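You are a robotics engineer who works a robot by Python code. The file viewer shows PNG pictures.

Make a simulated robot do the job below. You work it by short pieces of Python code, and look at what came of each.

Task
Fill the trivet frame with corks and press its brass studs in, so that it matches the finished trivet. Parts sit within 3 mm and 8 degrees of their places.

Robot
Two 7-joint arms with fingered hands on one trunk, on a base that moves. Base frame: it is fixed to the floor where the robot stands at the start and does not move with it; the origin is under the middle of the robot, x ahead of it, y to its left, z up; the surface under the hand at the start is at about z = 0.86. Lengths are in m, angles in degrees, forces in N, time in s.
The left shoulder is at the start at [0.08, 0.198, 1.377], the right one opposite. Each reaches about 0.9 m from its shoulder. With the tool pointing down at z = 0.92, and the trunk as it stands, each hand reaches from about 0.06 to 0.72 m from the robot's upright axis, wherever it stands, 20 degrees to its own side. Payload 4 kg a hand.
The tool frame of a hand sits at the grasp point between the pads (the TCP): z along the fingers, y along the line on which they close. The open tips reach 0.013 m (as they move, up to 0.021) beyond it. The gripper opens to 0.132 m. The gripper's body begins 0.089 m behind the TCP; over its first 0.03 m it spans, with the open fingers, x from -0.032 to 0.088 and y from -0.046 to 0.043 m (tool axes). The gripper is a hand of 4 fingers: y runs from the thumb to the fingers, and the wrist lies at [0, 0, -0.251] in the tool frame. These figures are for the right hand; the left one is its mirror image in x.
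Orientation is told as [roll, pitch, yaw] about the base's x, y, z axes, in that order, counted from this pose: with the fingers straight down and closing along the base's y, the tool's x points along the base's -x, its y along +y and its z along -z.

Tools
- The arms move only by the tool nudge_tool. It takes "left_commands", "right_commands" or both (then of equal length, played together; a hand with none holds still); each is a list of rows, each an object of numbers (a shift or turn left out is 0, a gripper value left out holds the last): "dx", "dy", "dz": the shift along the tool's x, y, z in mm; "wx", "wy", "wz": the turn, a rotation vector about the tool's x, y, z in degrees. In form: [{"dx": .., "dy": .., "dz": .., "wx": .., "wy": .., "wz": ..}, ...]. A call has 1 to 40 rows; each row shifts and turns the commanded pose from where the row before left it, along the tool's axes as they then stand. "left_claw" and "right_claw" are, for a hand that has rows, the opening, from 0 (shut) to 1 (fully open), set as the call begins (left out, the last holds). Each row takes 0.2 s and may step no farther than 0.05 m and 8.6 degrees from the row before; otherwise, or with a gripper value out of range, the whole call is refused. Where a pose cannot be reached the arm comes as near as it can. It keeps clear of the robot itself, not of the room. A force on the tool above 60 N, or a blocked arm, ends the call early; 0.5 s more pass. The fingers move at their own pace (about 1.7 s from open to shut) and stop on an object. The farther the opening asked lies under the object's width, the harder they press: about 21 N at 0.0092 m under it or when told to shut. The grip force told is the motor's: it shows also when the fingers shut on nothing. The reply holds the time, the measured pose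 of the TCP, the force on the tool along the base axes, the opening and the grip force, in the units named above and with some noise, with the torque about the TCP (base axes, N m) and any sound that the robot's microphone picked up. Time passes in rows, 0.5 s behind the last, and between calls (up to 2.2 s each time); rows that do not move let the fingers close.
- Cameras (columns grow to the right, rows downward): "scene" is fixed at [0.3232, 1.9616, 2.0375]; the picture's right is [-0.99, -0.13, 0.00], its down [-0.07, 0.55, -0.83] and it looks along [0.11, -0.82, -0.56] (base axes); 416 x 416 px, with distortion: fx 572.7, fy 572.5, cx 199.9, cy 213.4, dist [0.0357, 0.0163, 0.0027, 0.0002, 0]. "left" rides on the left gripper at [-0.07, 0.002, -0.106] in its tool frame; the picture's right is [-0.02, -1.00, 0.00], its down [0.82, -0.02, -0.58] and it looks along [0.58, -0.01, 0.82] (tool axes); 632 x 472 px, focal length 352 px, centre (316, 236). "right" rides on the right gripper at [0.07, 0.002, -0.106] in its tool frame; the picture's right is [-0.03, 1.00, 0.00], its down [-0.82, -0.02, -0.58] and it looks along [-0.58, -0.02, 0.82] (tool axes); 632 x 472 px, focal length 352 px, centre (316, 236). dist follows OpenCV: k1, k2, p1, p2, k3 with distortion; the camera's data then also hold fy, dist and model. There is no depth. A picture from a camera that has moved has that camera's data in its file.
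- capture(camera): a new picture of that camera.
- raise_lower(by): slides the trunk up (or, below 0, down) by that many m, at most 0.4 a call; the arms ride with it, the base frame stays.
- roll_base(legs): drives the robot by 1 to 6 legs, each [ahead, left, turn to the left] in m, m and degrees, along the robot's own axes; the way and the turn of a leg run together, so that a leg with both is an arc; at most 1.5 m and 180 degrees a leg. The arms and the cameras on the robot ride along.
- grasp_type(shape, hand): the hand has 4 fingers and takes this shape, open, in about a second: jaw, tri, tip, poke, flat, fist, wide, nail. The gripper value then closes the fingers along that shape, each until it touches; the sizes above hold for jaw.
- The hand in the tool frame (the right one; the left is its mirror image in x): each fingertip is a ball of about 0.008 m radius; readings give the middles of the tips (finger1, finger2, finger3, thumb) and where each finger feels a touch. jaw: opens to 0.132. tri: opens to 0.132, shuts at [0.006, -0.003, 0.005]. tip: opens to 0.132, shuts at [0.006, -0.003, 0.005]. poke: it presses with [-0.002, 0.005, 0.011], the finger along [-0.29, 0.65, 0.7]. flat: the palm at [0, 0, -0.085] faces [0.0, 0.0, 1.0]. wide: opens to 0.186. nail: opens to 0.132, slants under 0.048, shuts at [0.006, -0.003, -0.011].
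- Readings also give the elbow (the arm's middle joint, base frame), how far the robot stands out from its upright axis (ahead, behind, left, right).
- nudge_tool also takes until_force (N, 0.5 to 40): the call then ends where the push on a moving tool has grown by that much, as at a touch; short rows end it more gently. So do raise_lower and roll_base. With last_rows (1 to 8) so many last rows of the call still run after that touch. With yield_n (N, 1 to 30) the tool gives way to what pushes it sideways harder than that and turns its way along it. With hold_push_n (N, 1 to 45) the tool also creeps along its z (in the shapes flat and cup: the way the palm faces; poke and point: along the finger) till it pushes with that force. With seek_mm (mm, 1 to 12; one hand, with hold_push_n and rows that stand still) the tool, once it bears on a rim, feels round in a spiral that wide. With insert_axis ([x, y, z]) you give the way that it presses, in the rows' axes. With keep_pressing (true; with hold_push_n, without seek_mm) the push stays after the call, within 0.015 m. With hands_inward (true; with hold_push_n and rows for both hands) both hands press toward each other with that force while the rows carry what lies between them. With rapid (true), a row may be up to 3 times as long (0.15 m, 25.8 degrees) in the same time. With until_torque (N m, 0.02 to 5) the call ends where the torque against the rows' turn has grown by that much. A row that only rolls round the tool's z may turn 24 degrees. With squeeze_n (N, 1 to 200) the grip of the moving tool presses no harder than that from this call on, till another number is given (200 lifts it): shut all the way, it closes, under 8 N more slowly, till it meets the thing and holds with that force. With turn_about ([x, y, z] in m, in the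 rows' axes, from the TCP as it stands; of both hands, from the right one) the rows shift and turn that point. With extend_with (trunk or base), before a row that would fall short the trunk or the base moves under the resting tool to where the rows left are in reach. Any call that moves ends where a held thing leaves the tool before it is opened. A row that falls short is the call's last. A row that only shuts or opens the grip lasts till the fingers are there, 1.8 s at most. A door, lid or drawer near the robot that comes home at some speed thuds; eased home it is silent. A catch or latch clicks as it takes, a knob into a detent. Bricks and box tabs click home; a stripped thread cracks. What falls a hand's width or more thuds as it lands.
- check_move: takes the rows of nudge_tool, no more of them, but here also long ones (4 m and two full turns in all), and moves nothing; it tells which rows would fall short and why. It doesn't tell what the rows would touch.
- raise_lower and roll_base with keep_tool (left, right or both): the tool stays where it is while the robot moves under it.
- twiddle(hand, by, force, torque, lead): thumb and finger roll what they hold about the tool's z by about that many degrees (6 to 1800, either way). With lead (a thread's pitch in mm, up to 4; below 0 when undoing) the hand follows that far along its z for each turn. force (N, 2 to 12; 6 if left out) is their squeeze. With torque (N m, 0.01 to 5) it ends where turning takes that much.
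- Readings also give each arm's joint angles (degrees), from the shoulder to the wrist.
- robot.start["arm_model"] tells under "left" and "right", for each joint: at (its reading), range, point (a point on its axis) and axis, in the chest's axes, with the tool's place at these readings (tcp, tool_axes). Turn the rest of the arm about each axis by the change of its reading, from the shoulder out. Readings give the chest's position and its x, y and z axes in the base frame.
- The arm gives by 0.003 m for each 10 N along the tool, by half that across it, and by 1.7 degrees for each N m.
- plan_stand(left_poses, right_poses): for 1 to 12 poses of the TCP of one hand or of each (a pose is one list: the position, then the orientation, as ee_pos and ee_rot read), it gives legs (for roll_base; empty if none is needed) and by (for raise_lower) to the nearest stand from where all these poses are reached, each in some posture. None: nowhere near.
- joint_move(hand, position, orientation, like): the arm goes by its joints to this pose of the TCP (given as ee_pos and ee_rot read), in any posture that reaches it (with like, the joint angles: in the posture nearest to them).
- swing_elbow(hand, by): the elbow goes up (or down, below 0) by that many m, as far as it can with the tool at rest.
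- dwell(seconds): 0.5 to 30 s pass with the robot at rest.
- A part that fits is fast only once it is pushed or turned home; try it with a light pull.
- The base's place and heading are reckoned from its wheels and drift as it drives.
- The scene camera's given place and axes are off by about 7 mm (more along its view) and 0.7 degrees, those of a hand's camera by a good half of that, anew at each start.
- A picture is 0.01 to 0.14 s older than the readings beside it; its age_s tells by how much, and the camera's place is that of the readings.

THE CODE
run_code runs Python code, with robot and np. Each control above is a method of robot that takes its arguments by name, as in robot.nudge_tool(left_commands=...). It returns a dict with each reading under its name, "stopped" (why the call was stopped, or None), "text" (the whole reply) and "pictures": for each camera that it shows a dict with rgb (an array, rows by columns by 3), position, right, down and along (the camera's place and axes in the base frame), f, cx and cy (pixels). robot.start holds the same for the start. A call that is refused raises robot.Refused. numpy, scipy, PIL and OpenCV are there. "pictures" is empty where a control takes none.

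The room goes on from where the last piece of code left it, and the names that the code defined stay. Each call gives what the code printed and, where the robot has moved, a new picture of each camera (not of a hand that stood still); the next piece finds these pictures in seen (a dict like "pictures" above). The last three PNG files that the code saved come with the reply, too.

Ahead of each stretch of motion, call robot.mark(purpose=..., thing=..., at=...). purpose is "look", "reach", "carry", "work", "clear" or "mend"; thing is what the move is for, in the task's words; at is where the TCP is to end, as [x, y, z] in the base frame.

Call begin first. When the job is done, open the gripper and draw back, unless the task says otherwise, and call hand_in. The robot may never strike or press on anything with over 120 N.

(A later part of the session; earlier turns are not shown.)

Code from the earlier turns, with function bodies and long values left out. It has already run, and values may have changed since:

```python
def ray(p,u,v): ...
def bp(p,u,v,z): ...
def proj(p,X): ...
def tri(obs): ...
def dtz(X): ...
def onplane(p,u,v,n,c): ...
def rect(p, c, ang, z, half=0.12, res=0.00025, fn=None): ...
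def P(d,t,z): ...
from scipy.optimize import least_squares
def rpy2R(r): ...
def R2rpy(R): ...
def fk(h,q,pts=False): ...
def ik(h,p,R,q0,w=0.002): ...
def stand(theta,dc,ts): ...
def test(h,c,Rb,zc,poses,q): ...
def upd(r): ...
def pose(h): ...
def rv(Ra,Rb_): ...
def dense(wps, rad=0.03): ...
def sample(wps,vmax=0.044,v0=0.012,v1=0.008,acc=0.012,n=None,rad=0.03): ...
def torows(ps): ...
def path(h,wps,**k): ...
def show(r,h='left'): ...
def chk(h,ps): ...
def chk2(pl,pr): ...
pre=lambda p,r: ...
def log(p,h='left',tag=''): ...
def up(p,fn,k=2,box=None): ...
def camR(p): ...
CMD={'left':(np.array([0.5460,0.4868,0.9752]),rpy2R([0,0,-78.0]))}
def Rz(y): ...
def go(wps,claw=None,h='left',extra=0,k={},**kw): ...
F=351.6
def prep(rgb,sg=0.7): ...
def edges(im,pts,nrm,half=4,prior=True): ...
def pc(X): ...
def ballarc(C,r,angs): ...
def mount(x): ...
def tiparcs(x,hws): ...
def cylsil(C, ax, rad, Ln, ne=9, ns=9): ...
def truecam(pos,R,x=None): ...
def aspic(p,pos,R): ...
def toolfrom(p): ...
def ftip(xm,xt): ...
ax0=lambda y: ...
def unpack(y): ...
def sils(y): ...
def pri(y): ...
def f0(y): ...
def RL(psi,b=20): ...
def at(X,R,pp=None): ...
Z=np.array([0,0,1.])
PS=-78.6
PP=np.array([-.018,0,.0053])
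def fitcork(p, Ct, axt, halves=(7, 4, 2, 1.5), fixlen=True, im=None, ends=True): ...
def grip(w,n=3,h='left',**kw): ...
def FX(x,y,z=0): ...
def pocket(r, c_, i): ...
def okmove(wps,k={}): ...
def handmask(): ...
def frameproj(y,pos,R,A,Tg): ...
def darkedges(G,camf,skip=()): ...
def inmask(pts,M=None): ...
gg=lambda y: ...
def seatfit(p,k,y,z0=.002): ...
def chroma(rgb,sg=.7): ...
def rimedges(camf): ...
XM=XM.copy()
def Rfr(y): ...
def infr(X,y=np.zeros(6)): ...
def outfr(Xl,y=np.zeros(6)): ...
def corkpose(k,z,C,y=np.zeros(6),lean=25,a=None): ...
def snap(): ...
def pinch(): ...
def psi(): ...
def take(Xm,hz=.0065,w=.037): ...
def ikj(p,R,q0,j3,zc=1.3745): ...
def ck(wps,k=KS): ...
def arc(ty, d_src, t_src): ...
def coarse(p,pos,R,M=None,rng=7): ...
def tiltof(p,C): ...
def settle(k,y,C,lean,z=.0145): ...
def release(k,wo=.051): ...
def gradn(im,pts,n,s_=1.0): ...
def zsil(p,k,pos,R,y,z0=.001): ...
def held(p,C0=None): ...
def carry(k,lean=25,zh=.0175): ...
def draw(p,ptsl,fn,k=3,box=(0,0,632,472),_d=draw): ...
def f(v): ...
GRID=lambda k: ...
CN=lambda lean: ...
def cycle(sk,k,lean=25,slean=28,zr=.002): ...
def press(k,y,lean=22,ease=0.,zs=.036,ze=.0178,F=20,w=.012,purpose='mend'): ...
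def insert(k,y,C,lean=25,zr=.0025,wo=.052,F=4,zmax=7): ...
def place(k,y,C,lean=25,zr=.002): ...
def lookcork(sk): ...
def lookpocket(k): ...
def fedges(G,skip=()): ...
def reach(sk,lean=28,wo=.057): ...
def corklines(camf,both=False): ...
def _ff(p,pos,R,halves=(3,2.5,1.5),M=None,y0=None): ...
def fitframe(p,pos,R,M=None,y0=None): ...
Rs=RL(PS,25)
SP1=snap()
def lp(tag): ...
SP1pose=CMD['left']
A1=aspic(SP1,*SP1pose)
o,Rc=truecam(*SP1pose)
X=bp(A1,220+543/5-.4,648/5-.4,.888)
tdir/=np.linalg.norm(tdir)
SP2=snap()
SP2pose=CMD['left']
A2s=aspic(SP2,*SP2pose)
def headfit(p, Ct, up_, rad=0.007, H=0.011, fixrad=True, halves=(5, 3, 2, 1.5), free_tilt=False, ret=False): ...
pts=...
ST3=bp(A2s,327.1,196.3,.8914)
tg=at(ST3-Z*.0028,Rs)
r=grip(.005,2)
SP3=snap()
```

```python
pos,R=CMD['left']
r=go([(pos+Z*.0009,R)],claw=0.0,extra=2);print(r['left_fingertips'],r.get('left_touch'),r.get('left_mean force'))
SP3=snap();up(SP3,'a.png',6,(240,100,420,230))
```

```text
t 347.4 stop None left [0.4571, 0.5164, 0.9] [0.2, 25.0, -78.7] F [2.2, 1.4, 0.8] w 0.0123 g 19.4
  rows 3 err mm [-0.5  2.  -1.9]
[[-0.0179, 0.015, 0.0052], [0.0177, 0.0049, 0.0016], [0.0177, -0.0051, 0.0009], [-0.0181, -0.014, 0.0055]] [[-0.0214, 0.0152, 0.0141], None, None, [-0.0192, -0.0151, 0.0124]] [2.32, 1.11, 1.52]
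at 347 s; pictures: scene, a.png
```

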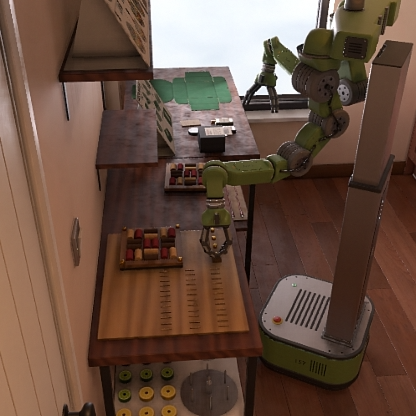

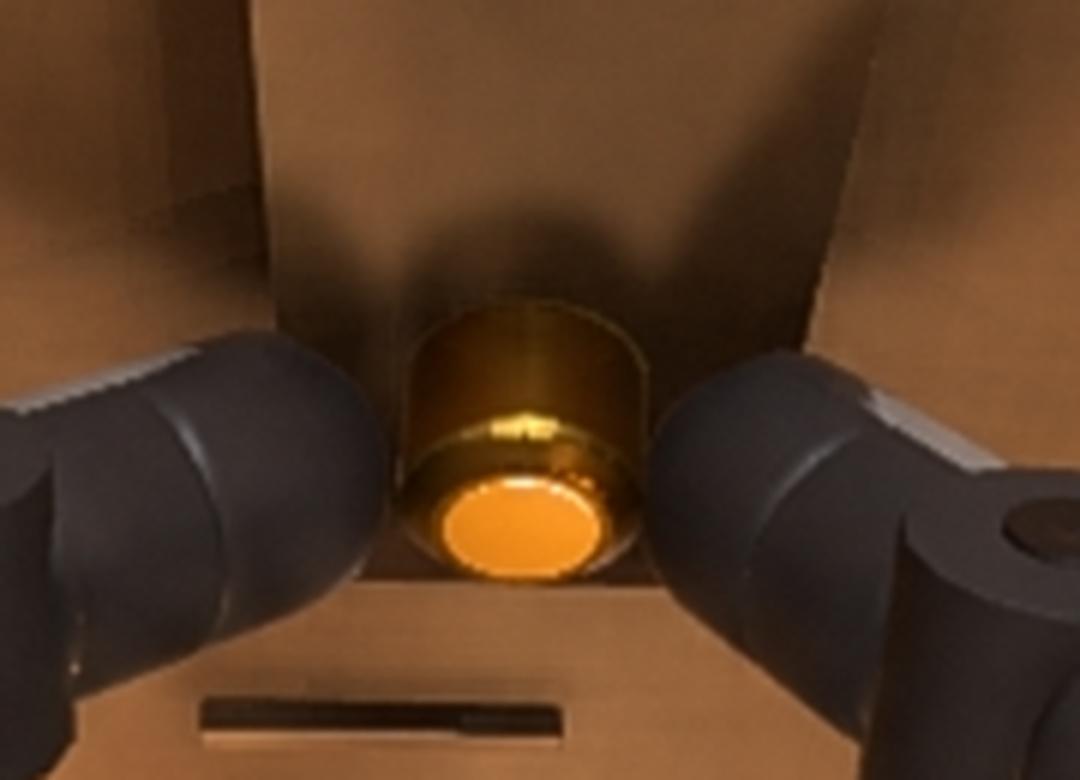

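```python
pos,R=CMD['left']
r=go([(pos+Z*.001,R)],claw=0.005/.132,extra=2);print(r['left_fingertips'],r.get('left_touch'),r.get('left_mean force'))
SP3=snap();up(SP3,'a.png',6,(240,100,420,230))
```

```text
t 348.4 stop None left [0.4569, 0.5163, 0.9001] [0.2, 25.0, -78.7] F [2.7, 1.5, -1.1] w 0.0125 g 17.0
  rows 3 err mm [-0.7  1.9 -2.8]
[[-0.0179, 0.015, 0.0052], [0.0177, 0.0049, 0.0016], [0.018, -0.0047, 0.0026], [-0.0181, -0.014, 0.0055]] [[-0.0211, 0.0147, 0.0133], None, None, [-0.02, -0.0152, 0.0129]] [2.8, 1.41, -0.25]
at 348 s; pictures: scene, a.png
```

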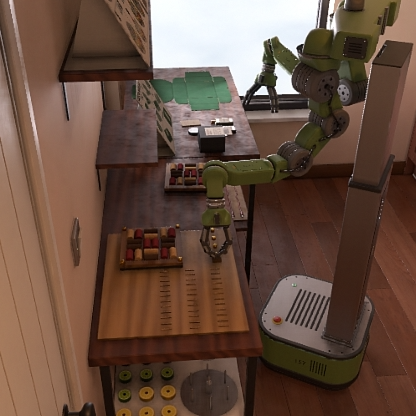

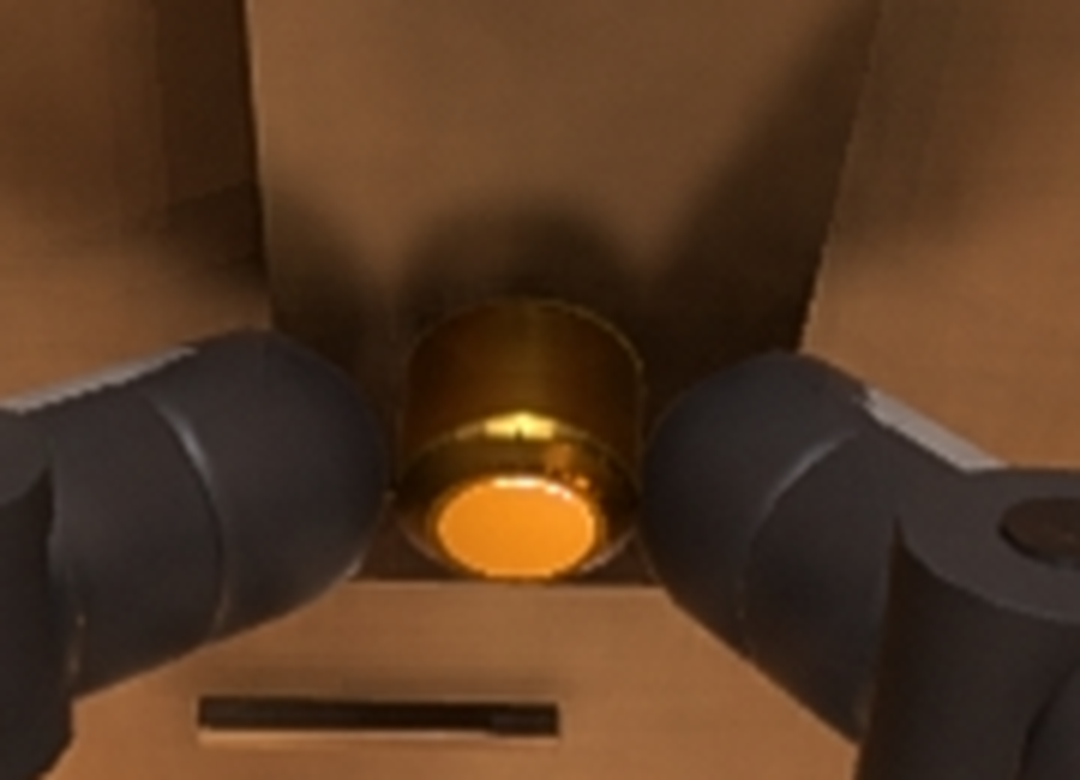

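```python
robot.mark(purpose='mend',thing='brass stud',at=CMD['left'][0].tolist())
pos,R=CMD['left']
r=go([(pos+Z*.0003,R)],claw=0.021/.132,extra=1);print(r['left_fingertips'],r.get('left_touch'),r.get('left_mean force'))
SP4=snap();up(SP4,'a.png',6,(240,100,420,230))
A4s=aspic(SP4,*CMD['left'])
def studtop(p,guess,rad=16):
    im=p['rgb'].astype(float);u0,v0=int(guess[0]),int(guess[1]);w=im[v0-rad:v0+rad+1,u0-rad-4:u0+rad+5]
    from scipy import ndimage as ni
    m=(w[...,0]>.82*np.percentile(w[...,0],92));m=ni.binary_opening(ni.binary_fill_holes(m),iterations=2);lb,n=ni.label(m);j=np.argmax(ni.sum(m,lb,range(1,n+1)))+1
    vv,uu=np.nonzero(lb==j);return np.array([uu.mean()+u0-rad-4,vv.mean()+v0-rad]),len(uu)
for p_,g_ in[(SP1,(328,129)),(SP2,(327,196)),(SP3,(326,187)),(SP4,(326,183))]:print(studtop(p_,g_))
print(dtz(bp(A4s,*studtop(SP4,(326,183))[0],.8914)),dtz(pinch()))
```

```text
t 349.6 stop None left [0.4553, 0.5166, 0.9034] [-0.2, 25.0, -79.0] F [-0.4, -0.1, 0.0] w 0.0206 g 0.2
  rows 2 err mm [-2.3  2.2  0.2]
[[-0.0179, 0.0187, 0.005], [0.0177, 0.0183, 0.0059], [0.0181, -0.0174, 0.0051], [-0.018, -0.0192, 0.0056]] None None
(array([328.2663, 129.574 ]), 338)
(array([326.7865, 196.2444]), 356)
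(array([325.9091, 187.4879]), 330)
(array([322.9405, 183.7173]), 336)
[0.5588 0.3905 0.8914] [0.5572 0.39   0.8908]
at 350 s; pictures: scene, left, a.png
```

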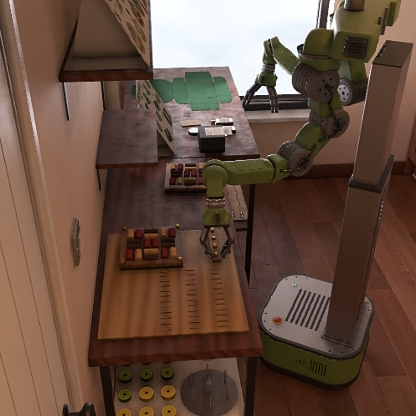

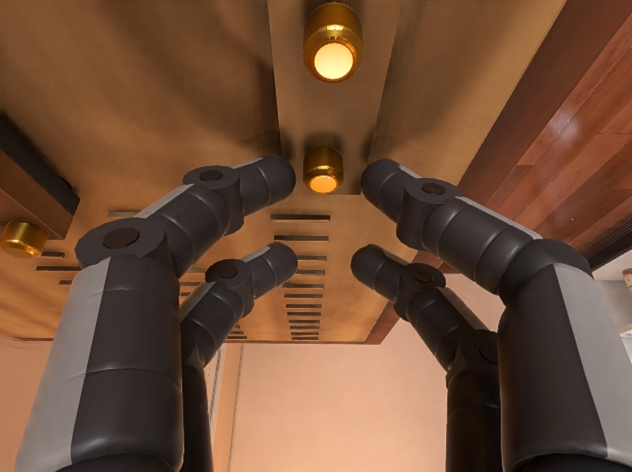

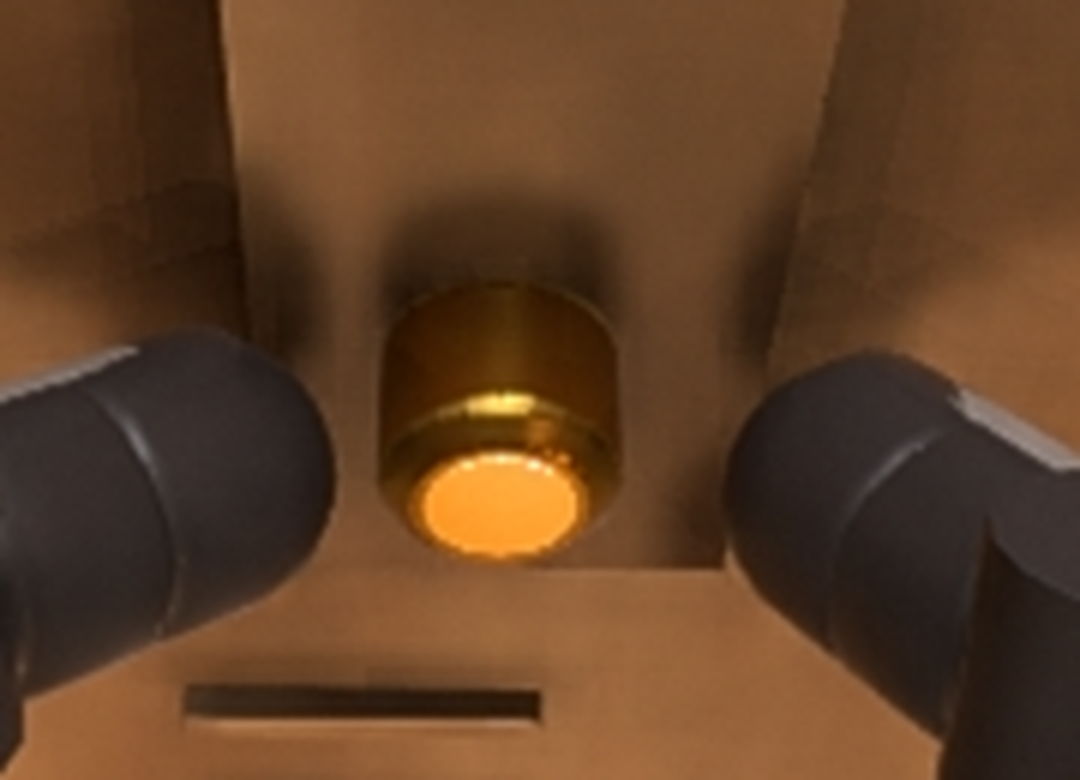

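```python
pos,R=CMD['left']
robot.mark(purpose='reach',thing='brass stud',at=pos.tolist())
r=go([(pos-Z*.0007+ax0(11.4)*.0013,R)])
r=grip(.005,2);print(r.get('left_touch'),r.get('left_mean force'))
SP5=snap();up(SP5,'a.png',6,(240,100,420,230));print(studtop(SP5,(326,183)))
```

```text
t 350.2 stop None left [0.4564, 0.5159, 0.9007] [-0.1, 25.0, -79.0] F [1.0, 0.1, 0.0] w 0.0208 g 0.1
  rows 1 err mm [-2.5  1.3 -1.8]
t 351.6 stop None left [0.4564, 0.5158, 0.9006] [-0.2, 25.1, -78.9] F [1.1, 0.3, 0.2] w 0.0118 g 15.1
  tips [[-0.0181, 0.0161, 0.0059], [0.0187, 0.0052, 0.0018], [0.0179, -0.0049, 0.0015], [-0.0182, -0.0142, 0.0051]]
[[-0.0218, 0.0143, 0.0146], None, None, [-0.0204, -0.0156, 0.0139]] [0.37, 0.16, 0.11]
(array([326.9   , 185.5697]), 330)
at 352 s; pictures: scene, left, a.png
```

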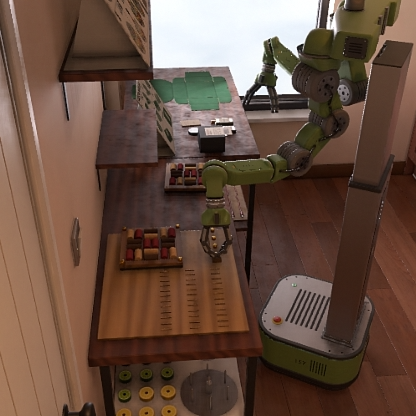

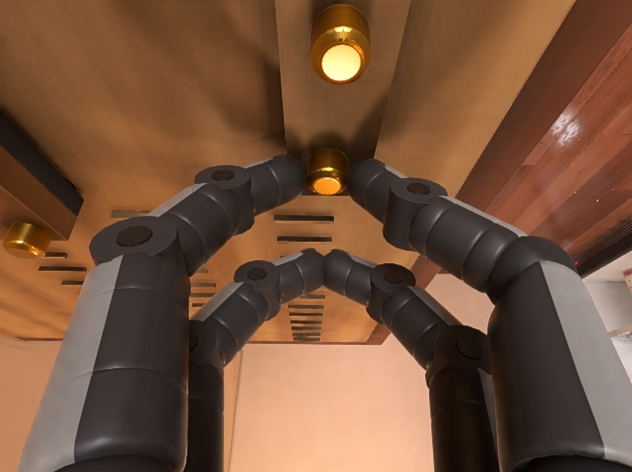

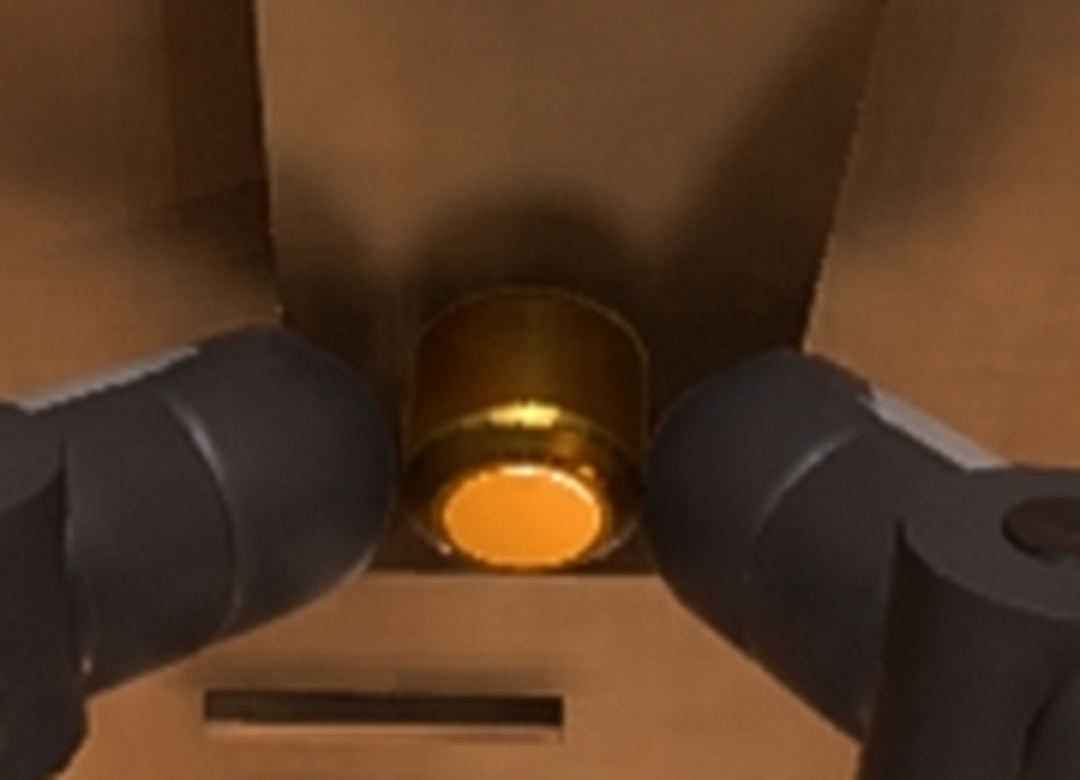

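```python
def resect(p,g1,g2,R,sp=.0455):
    pm,Rm=mount(XM);out=[]
    for g_,rad in((g1,16),(g2,24)):
        (u,v),n=studtop(p,g_,rad);d=R@Rm@np.array([(u-316)/F,(v-236)/F,1]);out.append(d/-d[2])
    h=sp/np.linalg.norm((out[0]-out[1])[:2]);X=R@pm+out[0]*h-R@PP   # stud top relative to the pinch
    return np.round(dtz(X)*1000,2)
for nm,p_,g1,g2 in[('SP2',SP2,(327,196),(337,69)),('SP3',SP3,(326,187),(341,64)),('SP4',SP4,(323,184),(333,60)),('SP5',SP5,(327,186),(342,63))]:
    print(nm,resect(p_,g1,g2,Rs))
up(SP5,'a.png',8,(225,140,335,215))
```

```text
SP2 [ 0.34 -0.38  6.4 ]
SP3 [0.56 1.81 1.15]
SP4 [ 1.56  2.44 -0.94]
SP5 [0.21 2.17 0.04]
at 352 s; pictures: a.png
```

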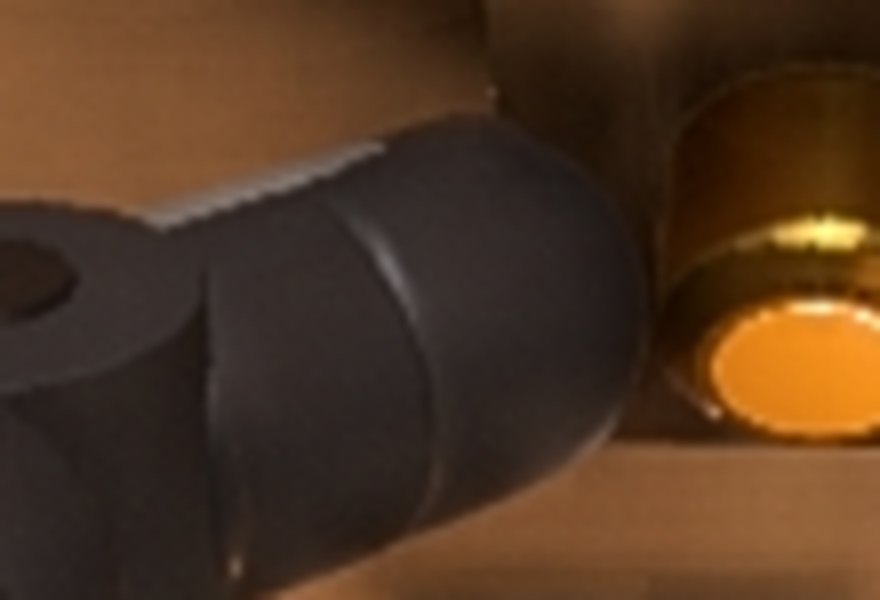

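```python
pos,R=CMD['left']
robot.mark(purpose='mend',thing='brass stud',at=pos.tolist())
r=go([(pos+Z*.001,R)],claw=0.018/.132,extra=1)
p=snap();print(resect(p,(326,184),(340,60),Rs))
r=grip(.005,2);print(r.get('left_touch'),r.get('left_mean force'))
SP6=snap();up(SP6,'a.png',6,(240,100,420,230));print(resect(SP6,(326,184),(340,60),Rs))
```

```text
t 352.6 stop None left [0.4569, 0.5154, 0.9021] [-0.3, 25.1, -79.0] F [0.8, -1.0, -0.3] w 0.018 g 0.0
  rows 2 err mm [-2.   0.8 -1.4]
[ 0.24  2.98 -1.35]
t 353.6 stop None left [0.4573, 0.5155, 0.9021] [-0.3, 25.0, -78.9] F [-0.7, -1.2, -0.1] w 0.0099 g 11.7
  tips [[-0.0183, 0.0161, 0.0064], [0.0182, 0.0058, 0.0022], [0.0179, -0.0051, 0.0016], [-0.0181, -0.0141, 0.0066]]
[[-0.0225, 0.0143, 0.0151], None, None, [-0.0211, -0.0153, 0.0148]] [-0.51, -0.34, 0.32]
[ 0.16  2.44 -0.69]
at 354 s; pictures: scene, a.png
```

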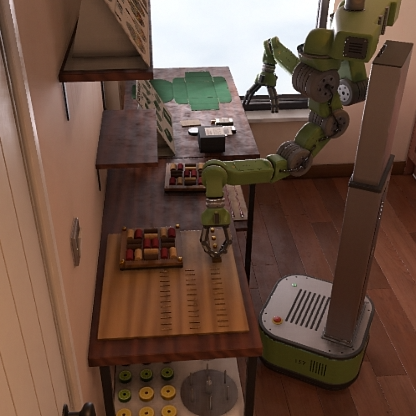

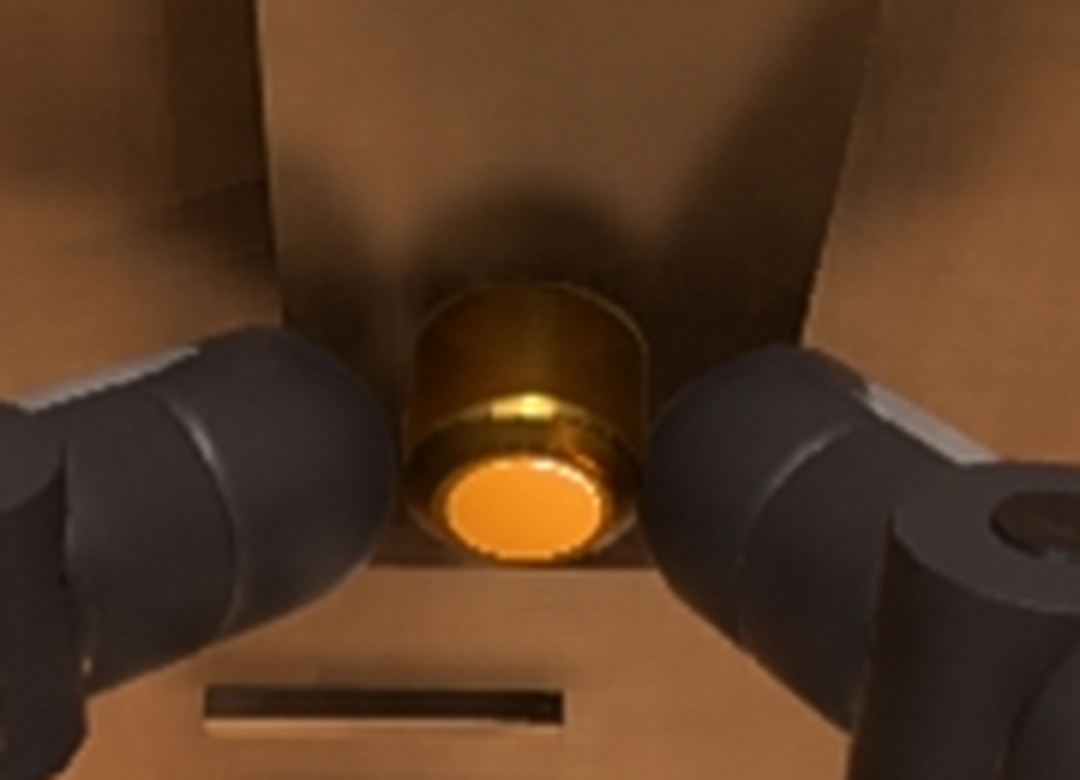

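```python
pos,R=CMD['left']
robot.mark(purpose='mend',thing='brass stud',at=(pos+Z*.02).tolist())
r=grip(.022,1)
r=go([at(pinch()+Z*.022,RL(PS,12))])
r=upd(robot.grasp_type(shape='nail',hand='left'));show(r)
r=grip(.024,2);print(r['left_fingertips'])
SP7=snap();up(SP7,'a.png',4,(150,90,500,330))
```

```text
t 354.6 stop None left [0.4581, 0.5155, 0.9031] [-0.2, 25.0, -78.9] F [0.0, -0.1, -1.1] w 0.0229 g 0.0
  tips [[-0.0182, 0.0191, 0.0048], [0.0176, 0.0185, 0.0054], [0.0187, -0.0176, 0.0054], [-0.0182, -0.0189, 0.0053]]
t 355.9 stop None left [0.4568, 0.5192, 0.9223] [-0.2, 12.3, -79.1] F [-0.5, 0.2, -0.4] w 0.023 g 0.0
  rows 4 err mm [-1.6  2.2  0.3]
t 356.8 stop None left [0.4568, 0.5192, 0.9222] [-0.2, 12.4, -79.1] F [0.3, 0.9, 0.2] w 0.1252 g 0.0
t 359.5 stop None left [0.4568, 0.5192, 0.9222] [-0.2, 12.4, -79.1] F [-0.2, -0.1, -1.0] w 0.0233 g 0.1
  tips [[-0.0184, 0.0195, -0.0115], [0.0181, 0.0203, -0.0105], [0.0177, -0.019, -0.0112], [-0.0183, -0.0198, -0.011]]
[[-0.0184, 0.0195, -0.0115], [0.0181, 0.0203, -0.0105], [0.0177, -0.019, -0.0112], [-0.0183, -0.0198, -0.011]]
at 360 s; pictures: scene, left, a.png
```

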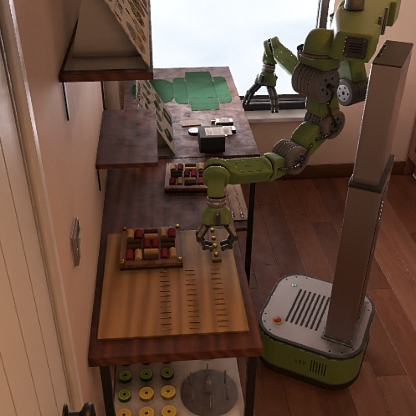

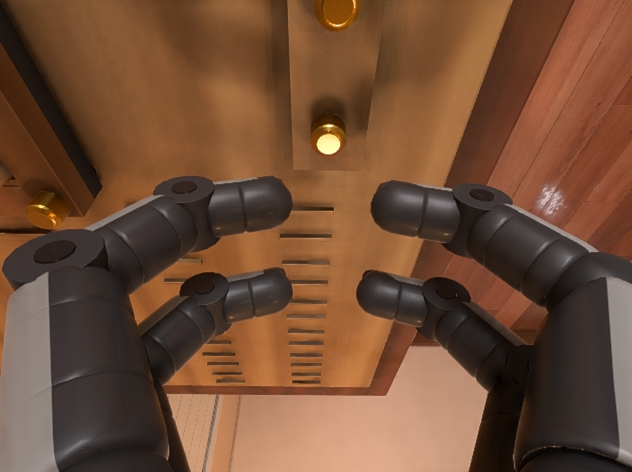

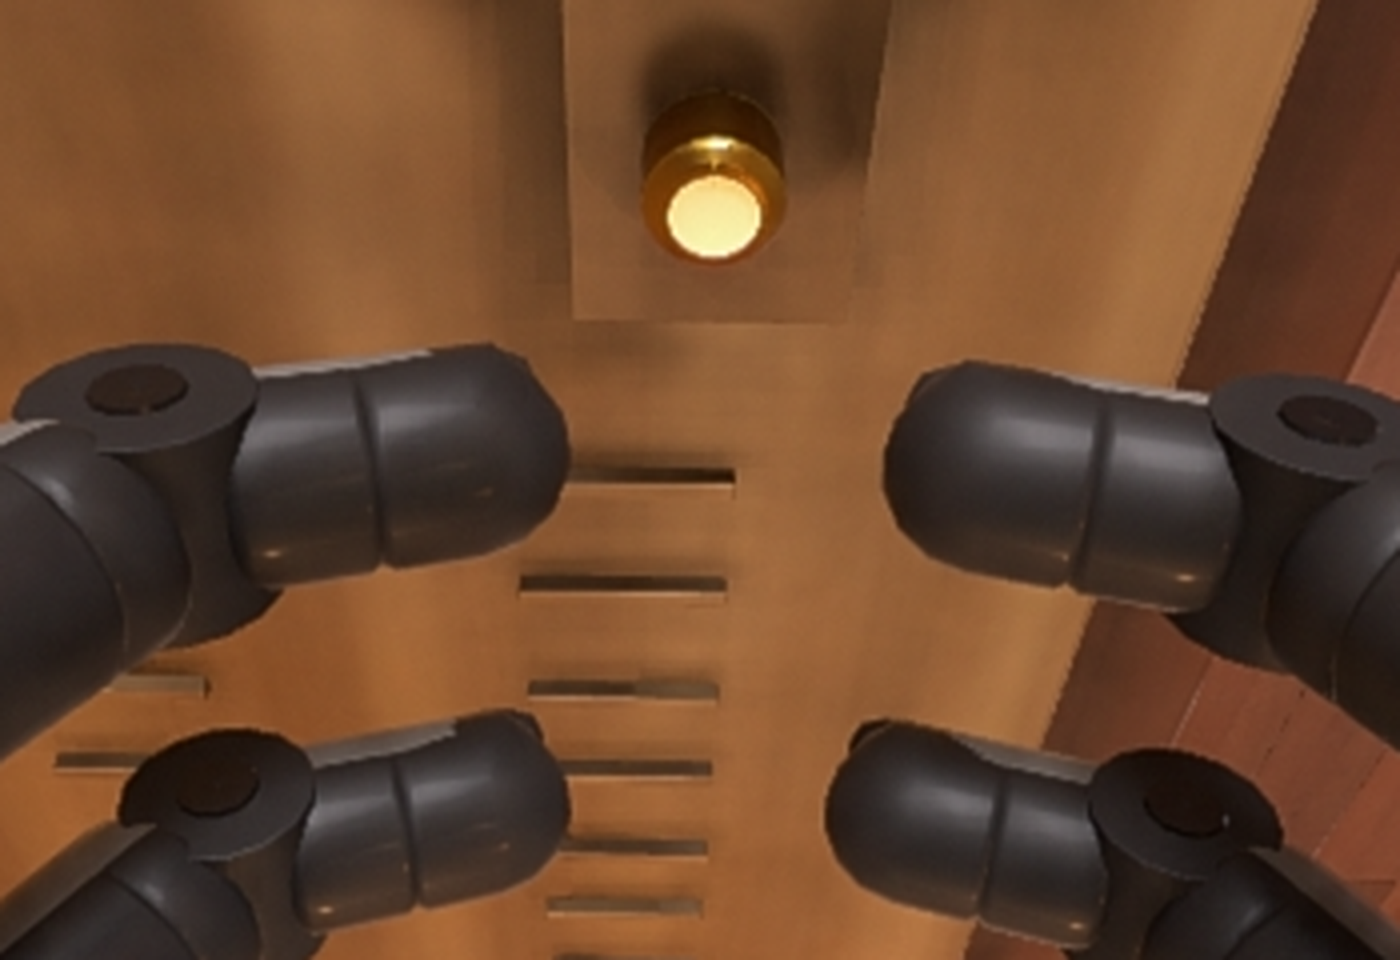

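```python
PP=np.array([-.018,0,-.011]);Rs=RL(PS,12)
A7=aspic(SP7,*CMD['left']);uv,_=studtop(SP7,(328,144),12);X=bp(A7,*uv,.8914);print(uv,dtz(X))
print(dtz(tri([(A7,*uv),(A1,328.27,129.57),(A2s,326.8,196.2),(A4s,322.9,183.7)])[0]))
r=grip(.020,1)
robot.mark(purpose='reach',thing='brass stud',at=at(X-Z*.002,Rs)[0].tolist())
r=go([at(X+Z*.005,Rs)],extra=1)
p=snap();Aq=aspic(p,*CMD['left']);g_=proj(Aq,X)[0];uv,_=studtop(p,g_);X=bp(Aq,*uv,.8914);print(uv,dtz(X))
r=go([at(X+Z*.003,Rs)+(.001,),at(X-Z*.005,Rs)],k=dict(vmax=.002),until_force=2.5);print(r.get('left_touch'),r['left_fingertips'],dtz(pinch()))
SP8=snap();up(SP8,'a.png',6,(240,120,420,250))
```

```text
[328.1211 143.7296] [0.558  0.3893 0.8914]
[0.5578 0.3882 0.8929]
t 360.2 stop None left [0.4568, 0.5192, 0.9222] [-0.2, 12.4, -79.1] F [0.5, 0.5, -1.1] w 0.0201 g 0.1
  tips [[-0.0175, 0.0164, -0.0121], [0.0178, 0.016, -0.0118], [0.0176, -0.0169, -0.0122], [-0.0183, -0.0171, -0.0114]]
t 361.6 stop None left [0.4575, 0.5197, 0.8888] [-0.1, 11.8, -79.1] F [0.6, 0.6, -0.4] w 0.0197 g 0.0
  rows 4 err mm [ 0.   0.2 -0.6]
[331.6888 196.8605] [0.5571 0.39   0.8914]
t 363.4 stop stopped in row 6 (left hand): the force on the tool changed by as much as was asked; the commanded pose now lies on the row's line, as far along as the tool got left [0.4548, 0.5205, 0.881] [-0.1, 11.8, -79.1] F [-0.2, 0.2, 1.3] w 0.0199 g 0.0
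stopped in row 6 (left hand): the force on the tool changed by as much as was asked; the commanded pose now lies on the row's line, as far along as the tool got
  rows 6 err mm [0. 0. 0.]
[None, None, None, [-0.0229, -0.0135, -0.0032]] [[-0.0189, 0.018, -0.0112], [0.0178, 0.018, -0.0111], [0.0185, -0.0178, -0.0107], [-0.0179, -0.0186, -0.0109]] [0.5556 0.3908 0.888 ]
at 363 s; pictures: scene, left, a.png
```

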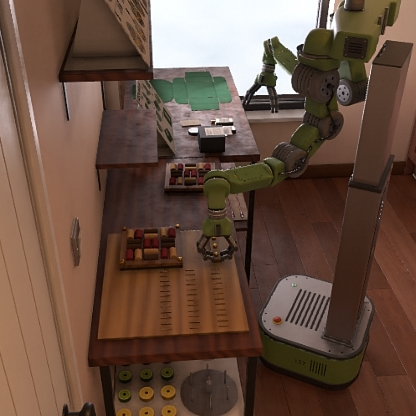

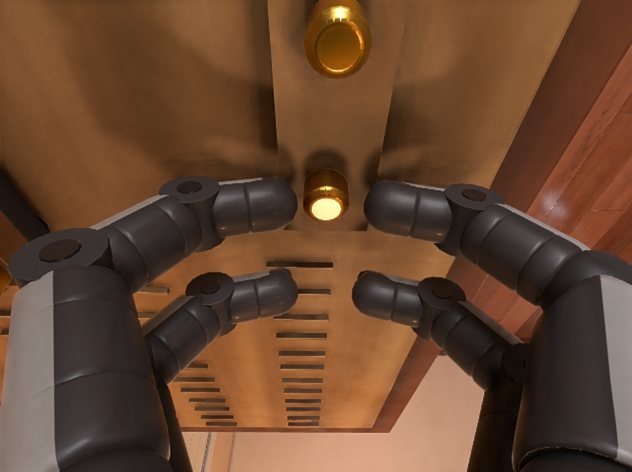

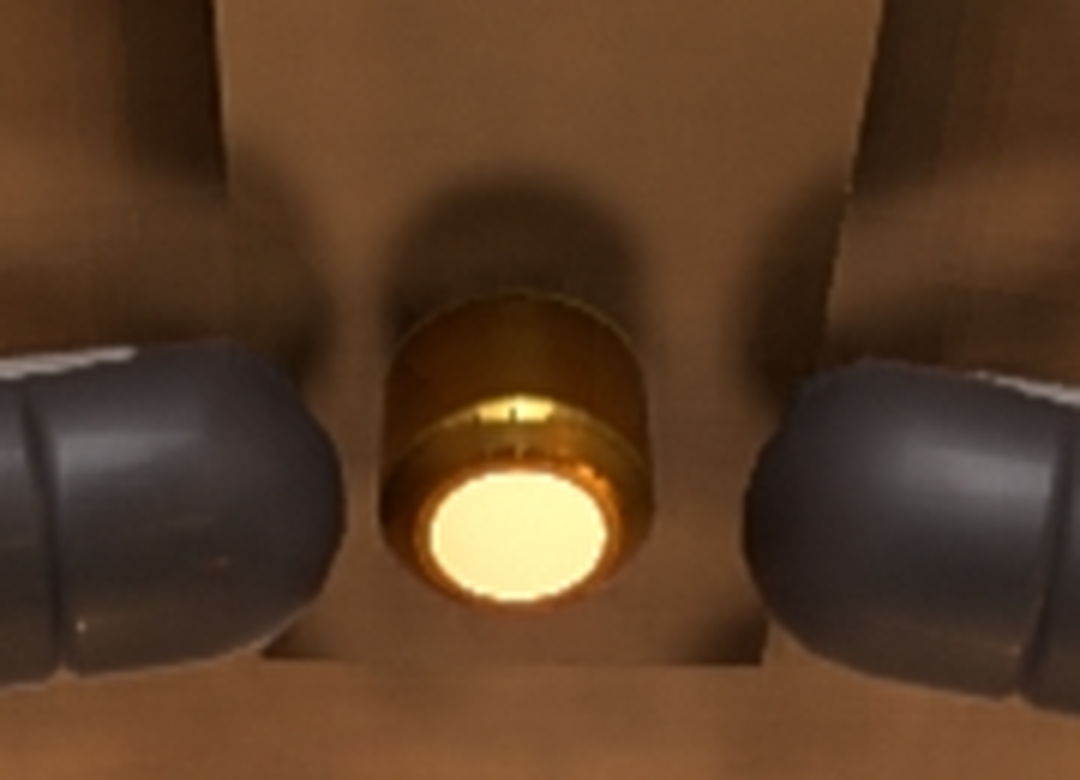

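```python
CMD['left']=(CMD['left'][0],Rs);pos,R=CMD['left']
uv,_=studtop(SP8,(326,209));Xr=bp(aspic(SP8,pos,R),*uv,pinch()[2]+.0019);d=(Xr-pinch())*[1,1,0];print(dtz(d)*1000)
dl=R.T@(d+Z*.0003)*1000
r=upd(robot.nudge_tool(left_commands=[dict(dx=float(dl[0]),dy=float(dl[1]),dz=float(dl[2]))]));CMD['left']=(pos+d+Z*.0003,R)
r=grip(.005,2);print(r.get('left_touch'),r.get('left_mean force'))
SP9=snap();up(SP9,'a.png',6,(240,120,420,250))
```

```text
[ 1.0177 -0.6674  0.    ]
t 364.9 stop None left [0.455, 0.5195, 0.882] [-0.1, 11.7, -79.1] F [0.4, -0.3, 0.7] w 0.0095 g 8.7
  tips [[-0.0177, 0.0116, -0.0122], [0.0181, 0.0069, -0.0145], [0.0177, -0.0057, -0.0152], [-0.0188, -0.0119, -0.0112]]
[[-0.0182, 0.0072, -0.0086], None, None, [-0.0179, -0.0066, -0.0096]] [-0.17, -0.1, 0.71]
at 365 s; pictures: scene, left, a.png
```

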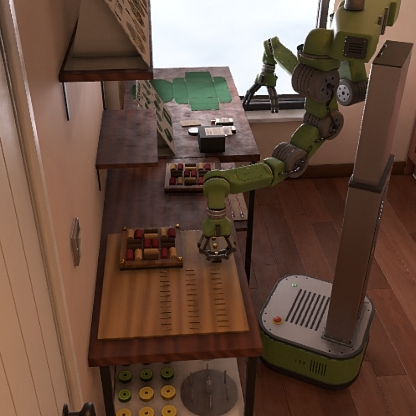

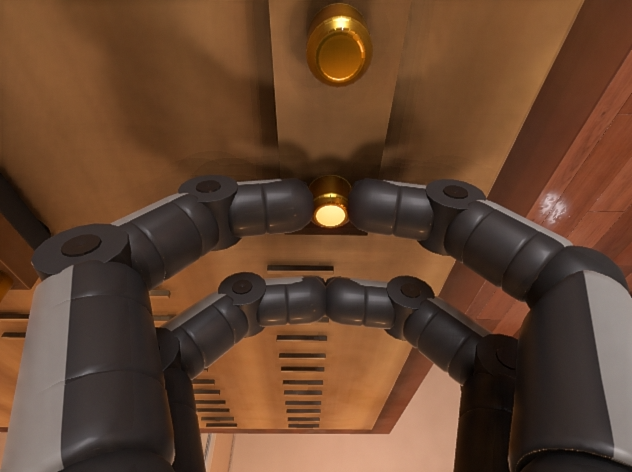

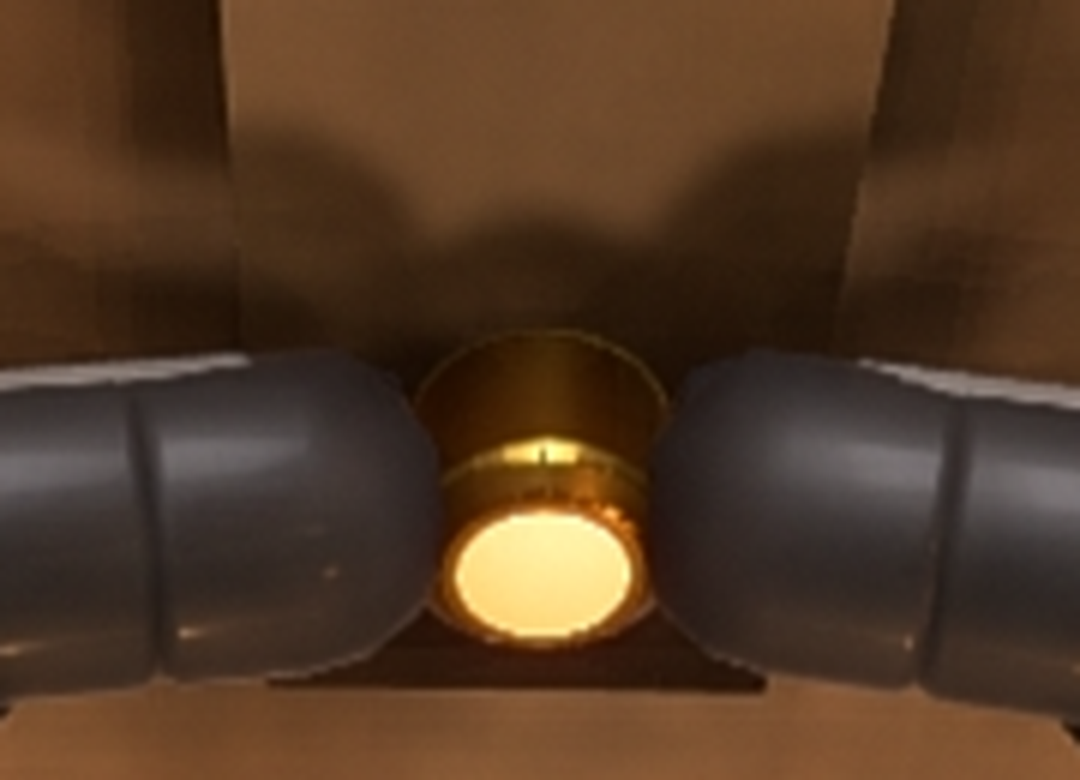

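```python
import inspect
p=snap();up(p,'a.png',2)
s=robot.capture(camera='scene')['pictures']['scene'];up(s,'s.png',3)
r=robot.capture(camera='right')['pictures']['right'];up(r,'r.png',2)
```

```text
at 365 s; pictures: a.png, s.png, r.png
```

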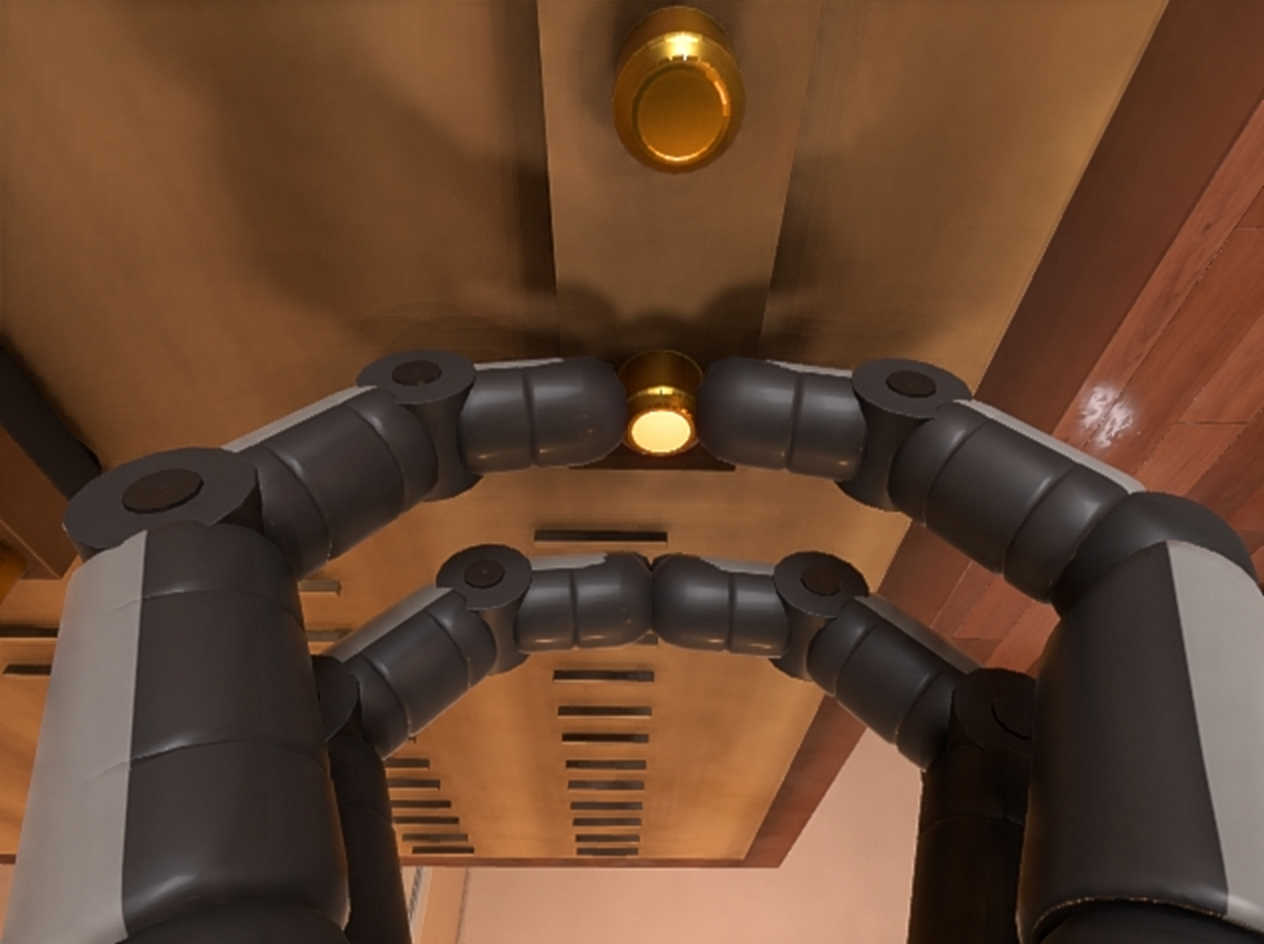

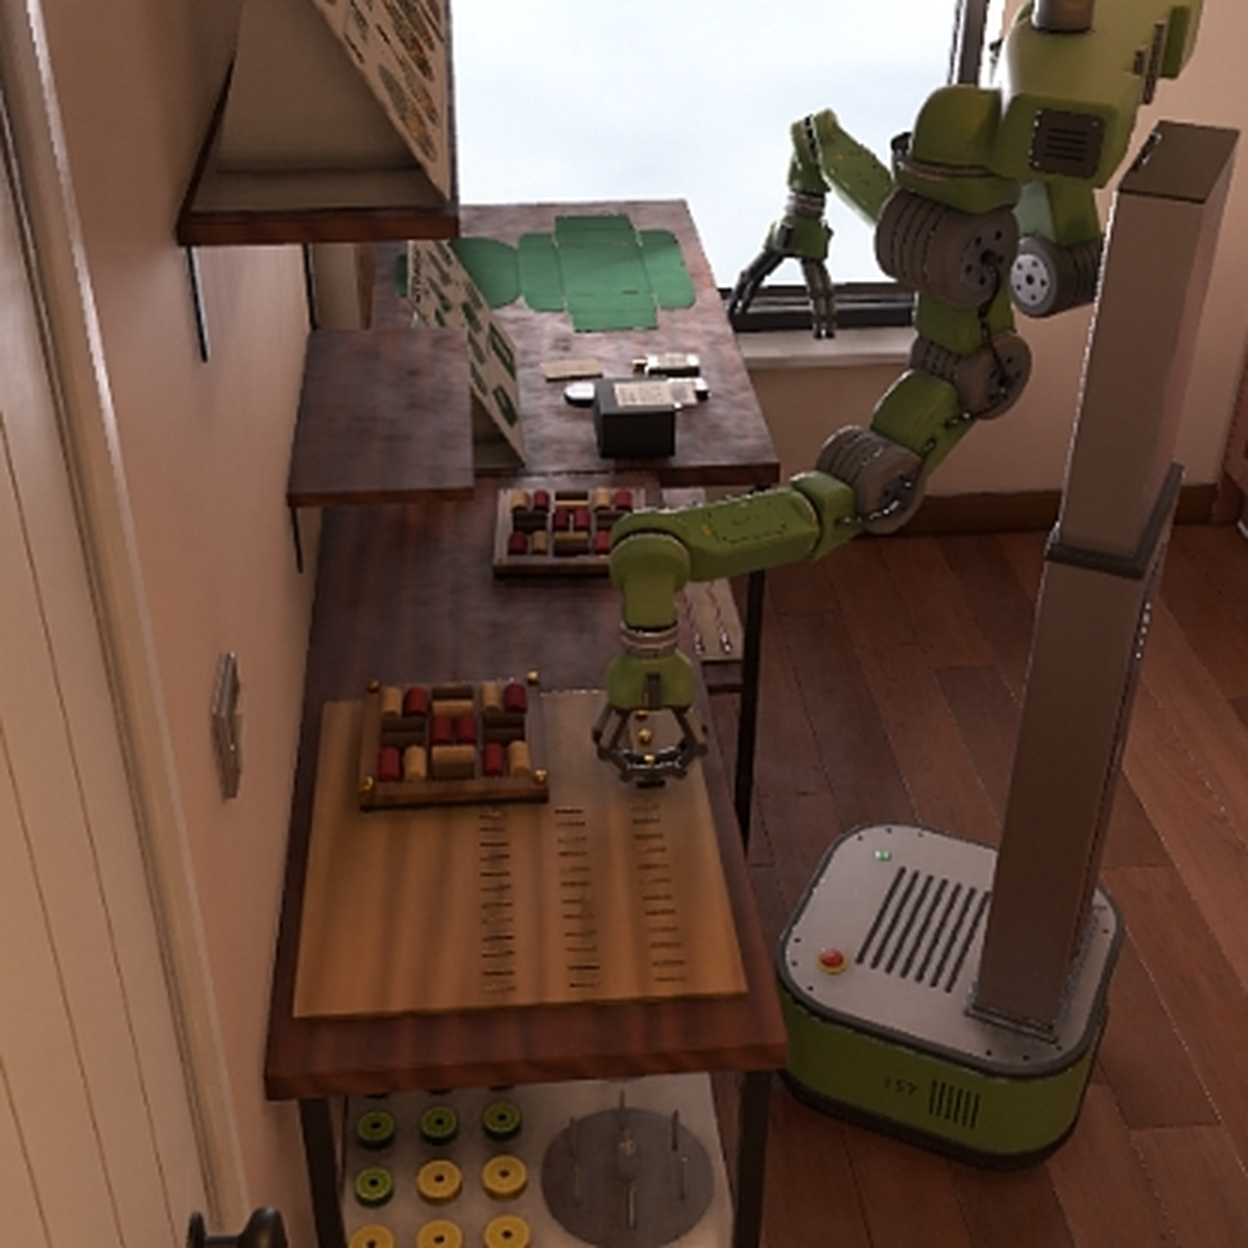

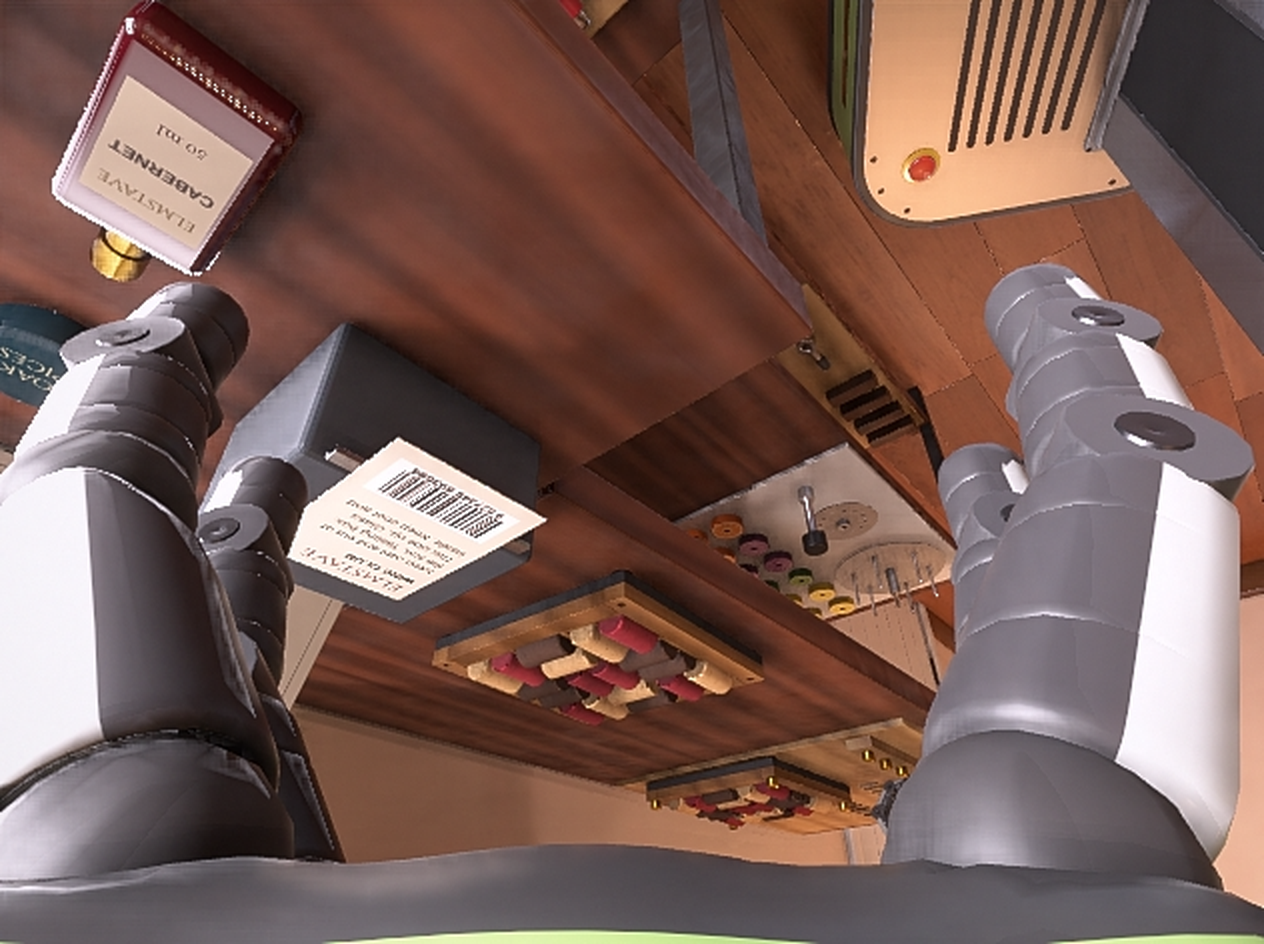

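```python
p0=snap();pos0,R0s=pose('left')
upv=R0s.T@Z
q=aspic(p0,pos0,R0s);c,n=studtop(p0,(331,215));Xt=bp(q,c[0],c[1],.8914);Ct=R0s.T@(Xt-pos0);print(c,n,Xt,Ct*1000,upv)
C,u,pts,res=headfit(p0,Ct,upv,rad=.00675,H=.0105);print(C*1000,u,res)
draw(p0,[pts],'h0.png',8,(290,160,375,240))
X=pinch();Rs=CMD['left'][1]
robot.mark(purpose='carry',thing='brass stud',at=at(X+[0,0,.034],Rs)[0].tolist())
r=go([at(X+[0,0,.034],Rs)],k=dict(vmax=.008,v0=.004))
print(r['left_fingertips'],r['left_touch'])
p=snap();up(p,'a.png',2);up(p,'c.png',8,(290,160,375,240))
```

```text
[330.0915 215.1553] 470 [0.4582 0.5015 0.8914] [-16.0078  -0.3335 -12.914 ] [ 0.2028 -0.0017 -0.9792]
[-12.1658  -0.7181  -4.9482] [ 0.2025 -0.0016 -0.9793] 0.5550517921087025
t 366.4 stop None left [0.4555, 0.5204, 0.9151] [-0.1, 11.8, -79.1] F [-0.3, -1.0, 0.5] w 0.0075 g 2.6
  rows 5 err mm [-0.4  0.3 -0.2]
[[-0.0182, 0.012, -0.0107], [0.0178, 0.0074, -0.013], [0.0183, -0.0095, -0.0125], [-0.0182, -0.0126, -0.0103]] [[-0.0177, 0.0069, -0.0109], None, None, [-0.0172, -0.0075, -0.0112]]
at 366 s; pictures: scene, left, h0.png, a.png, c.png
```

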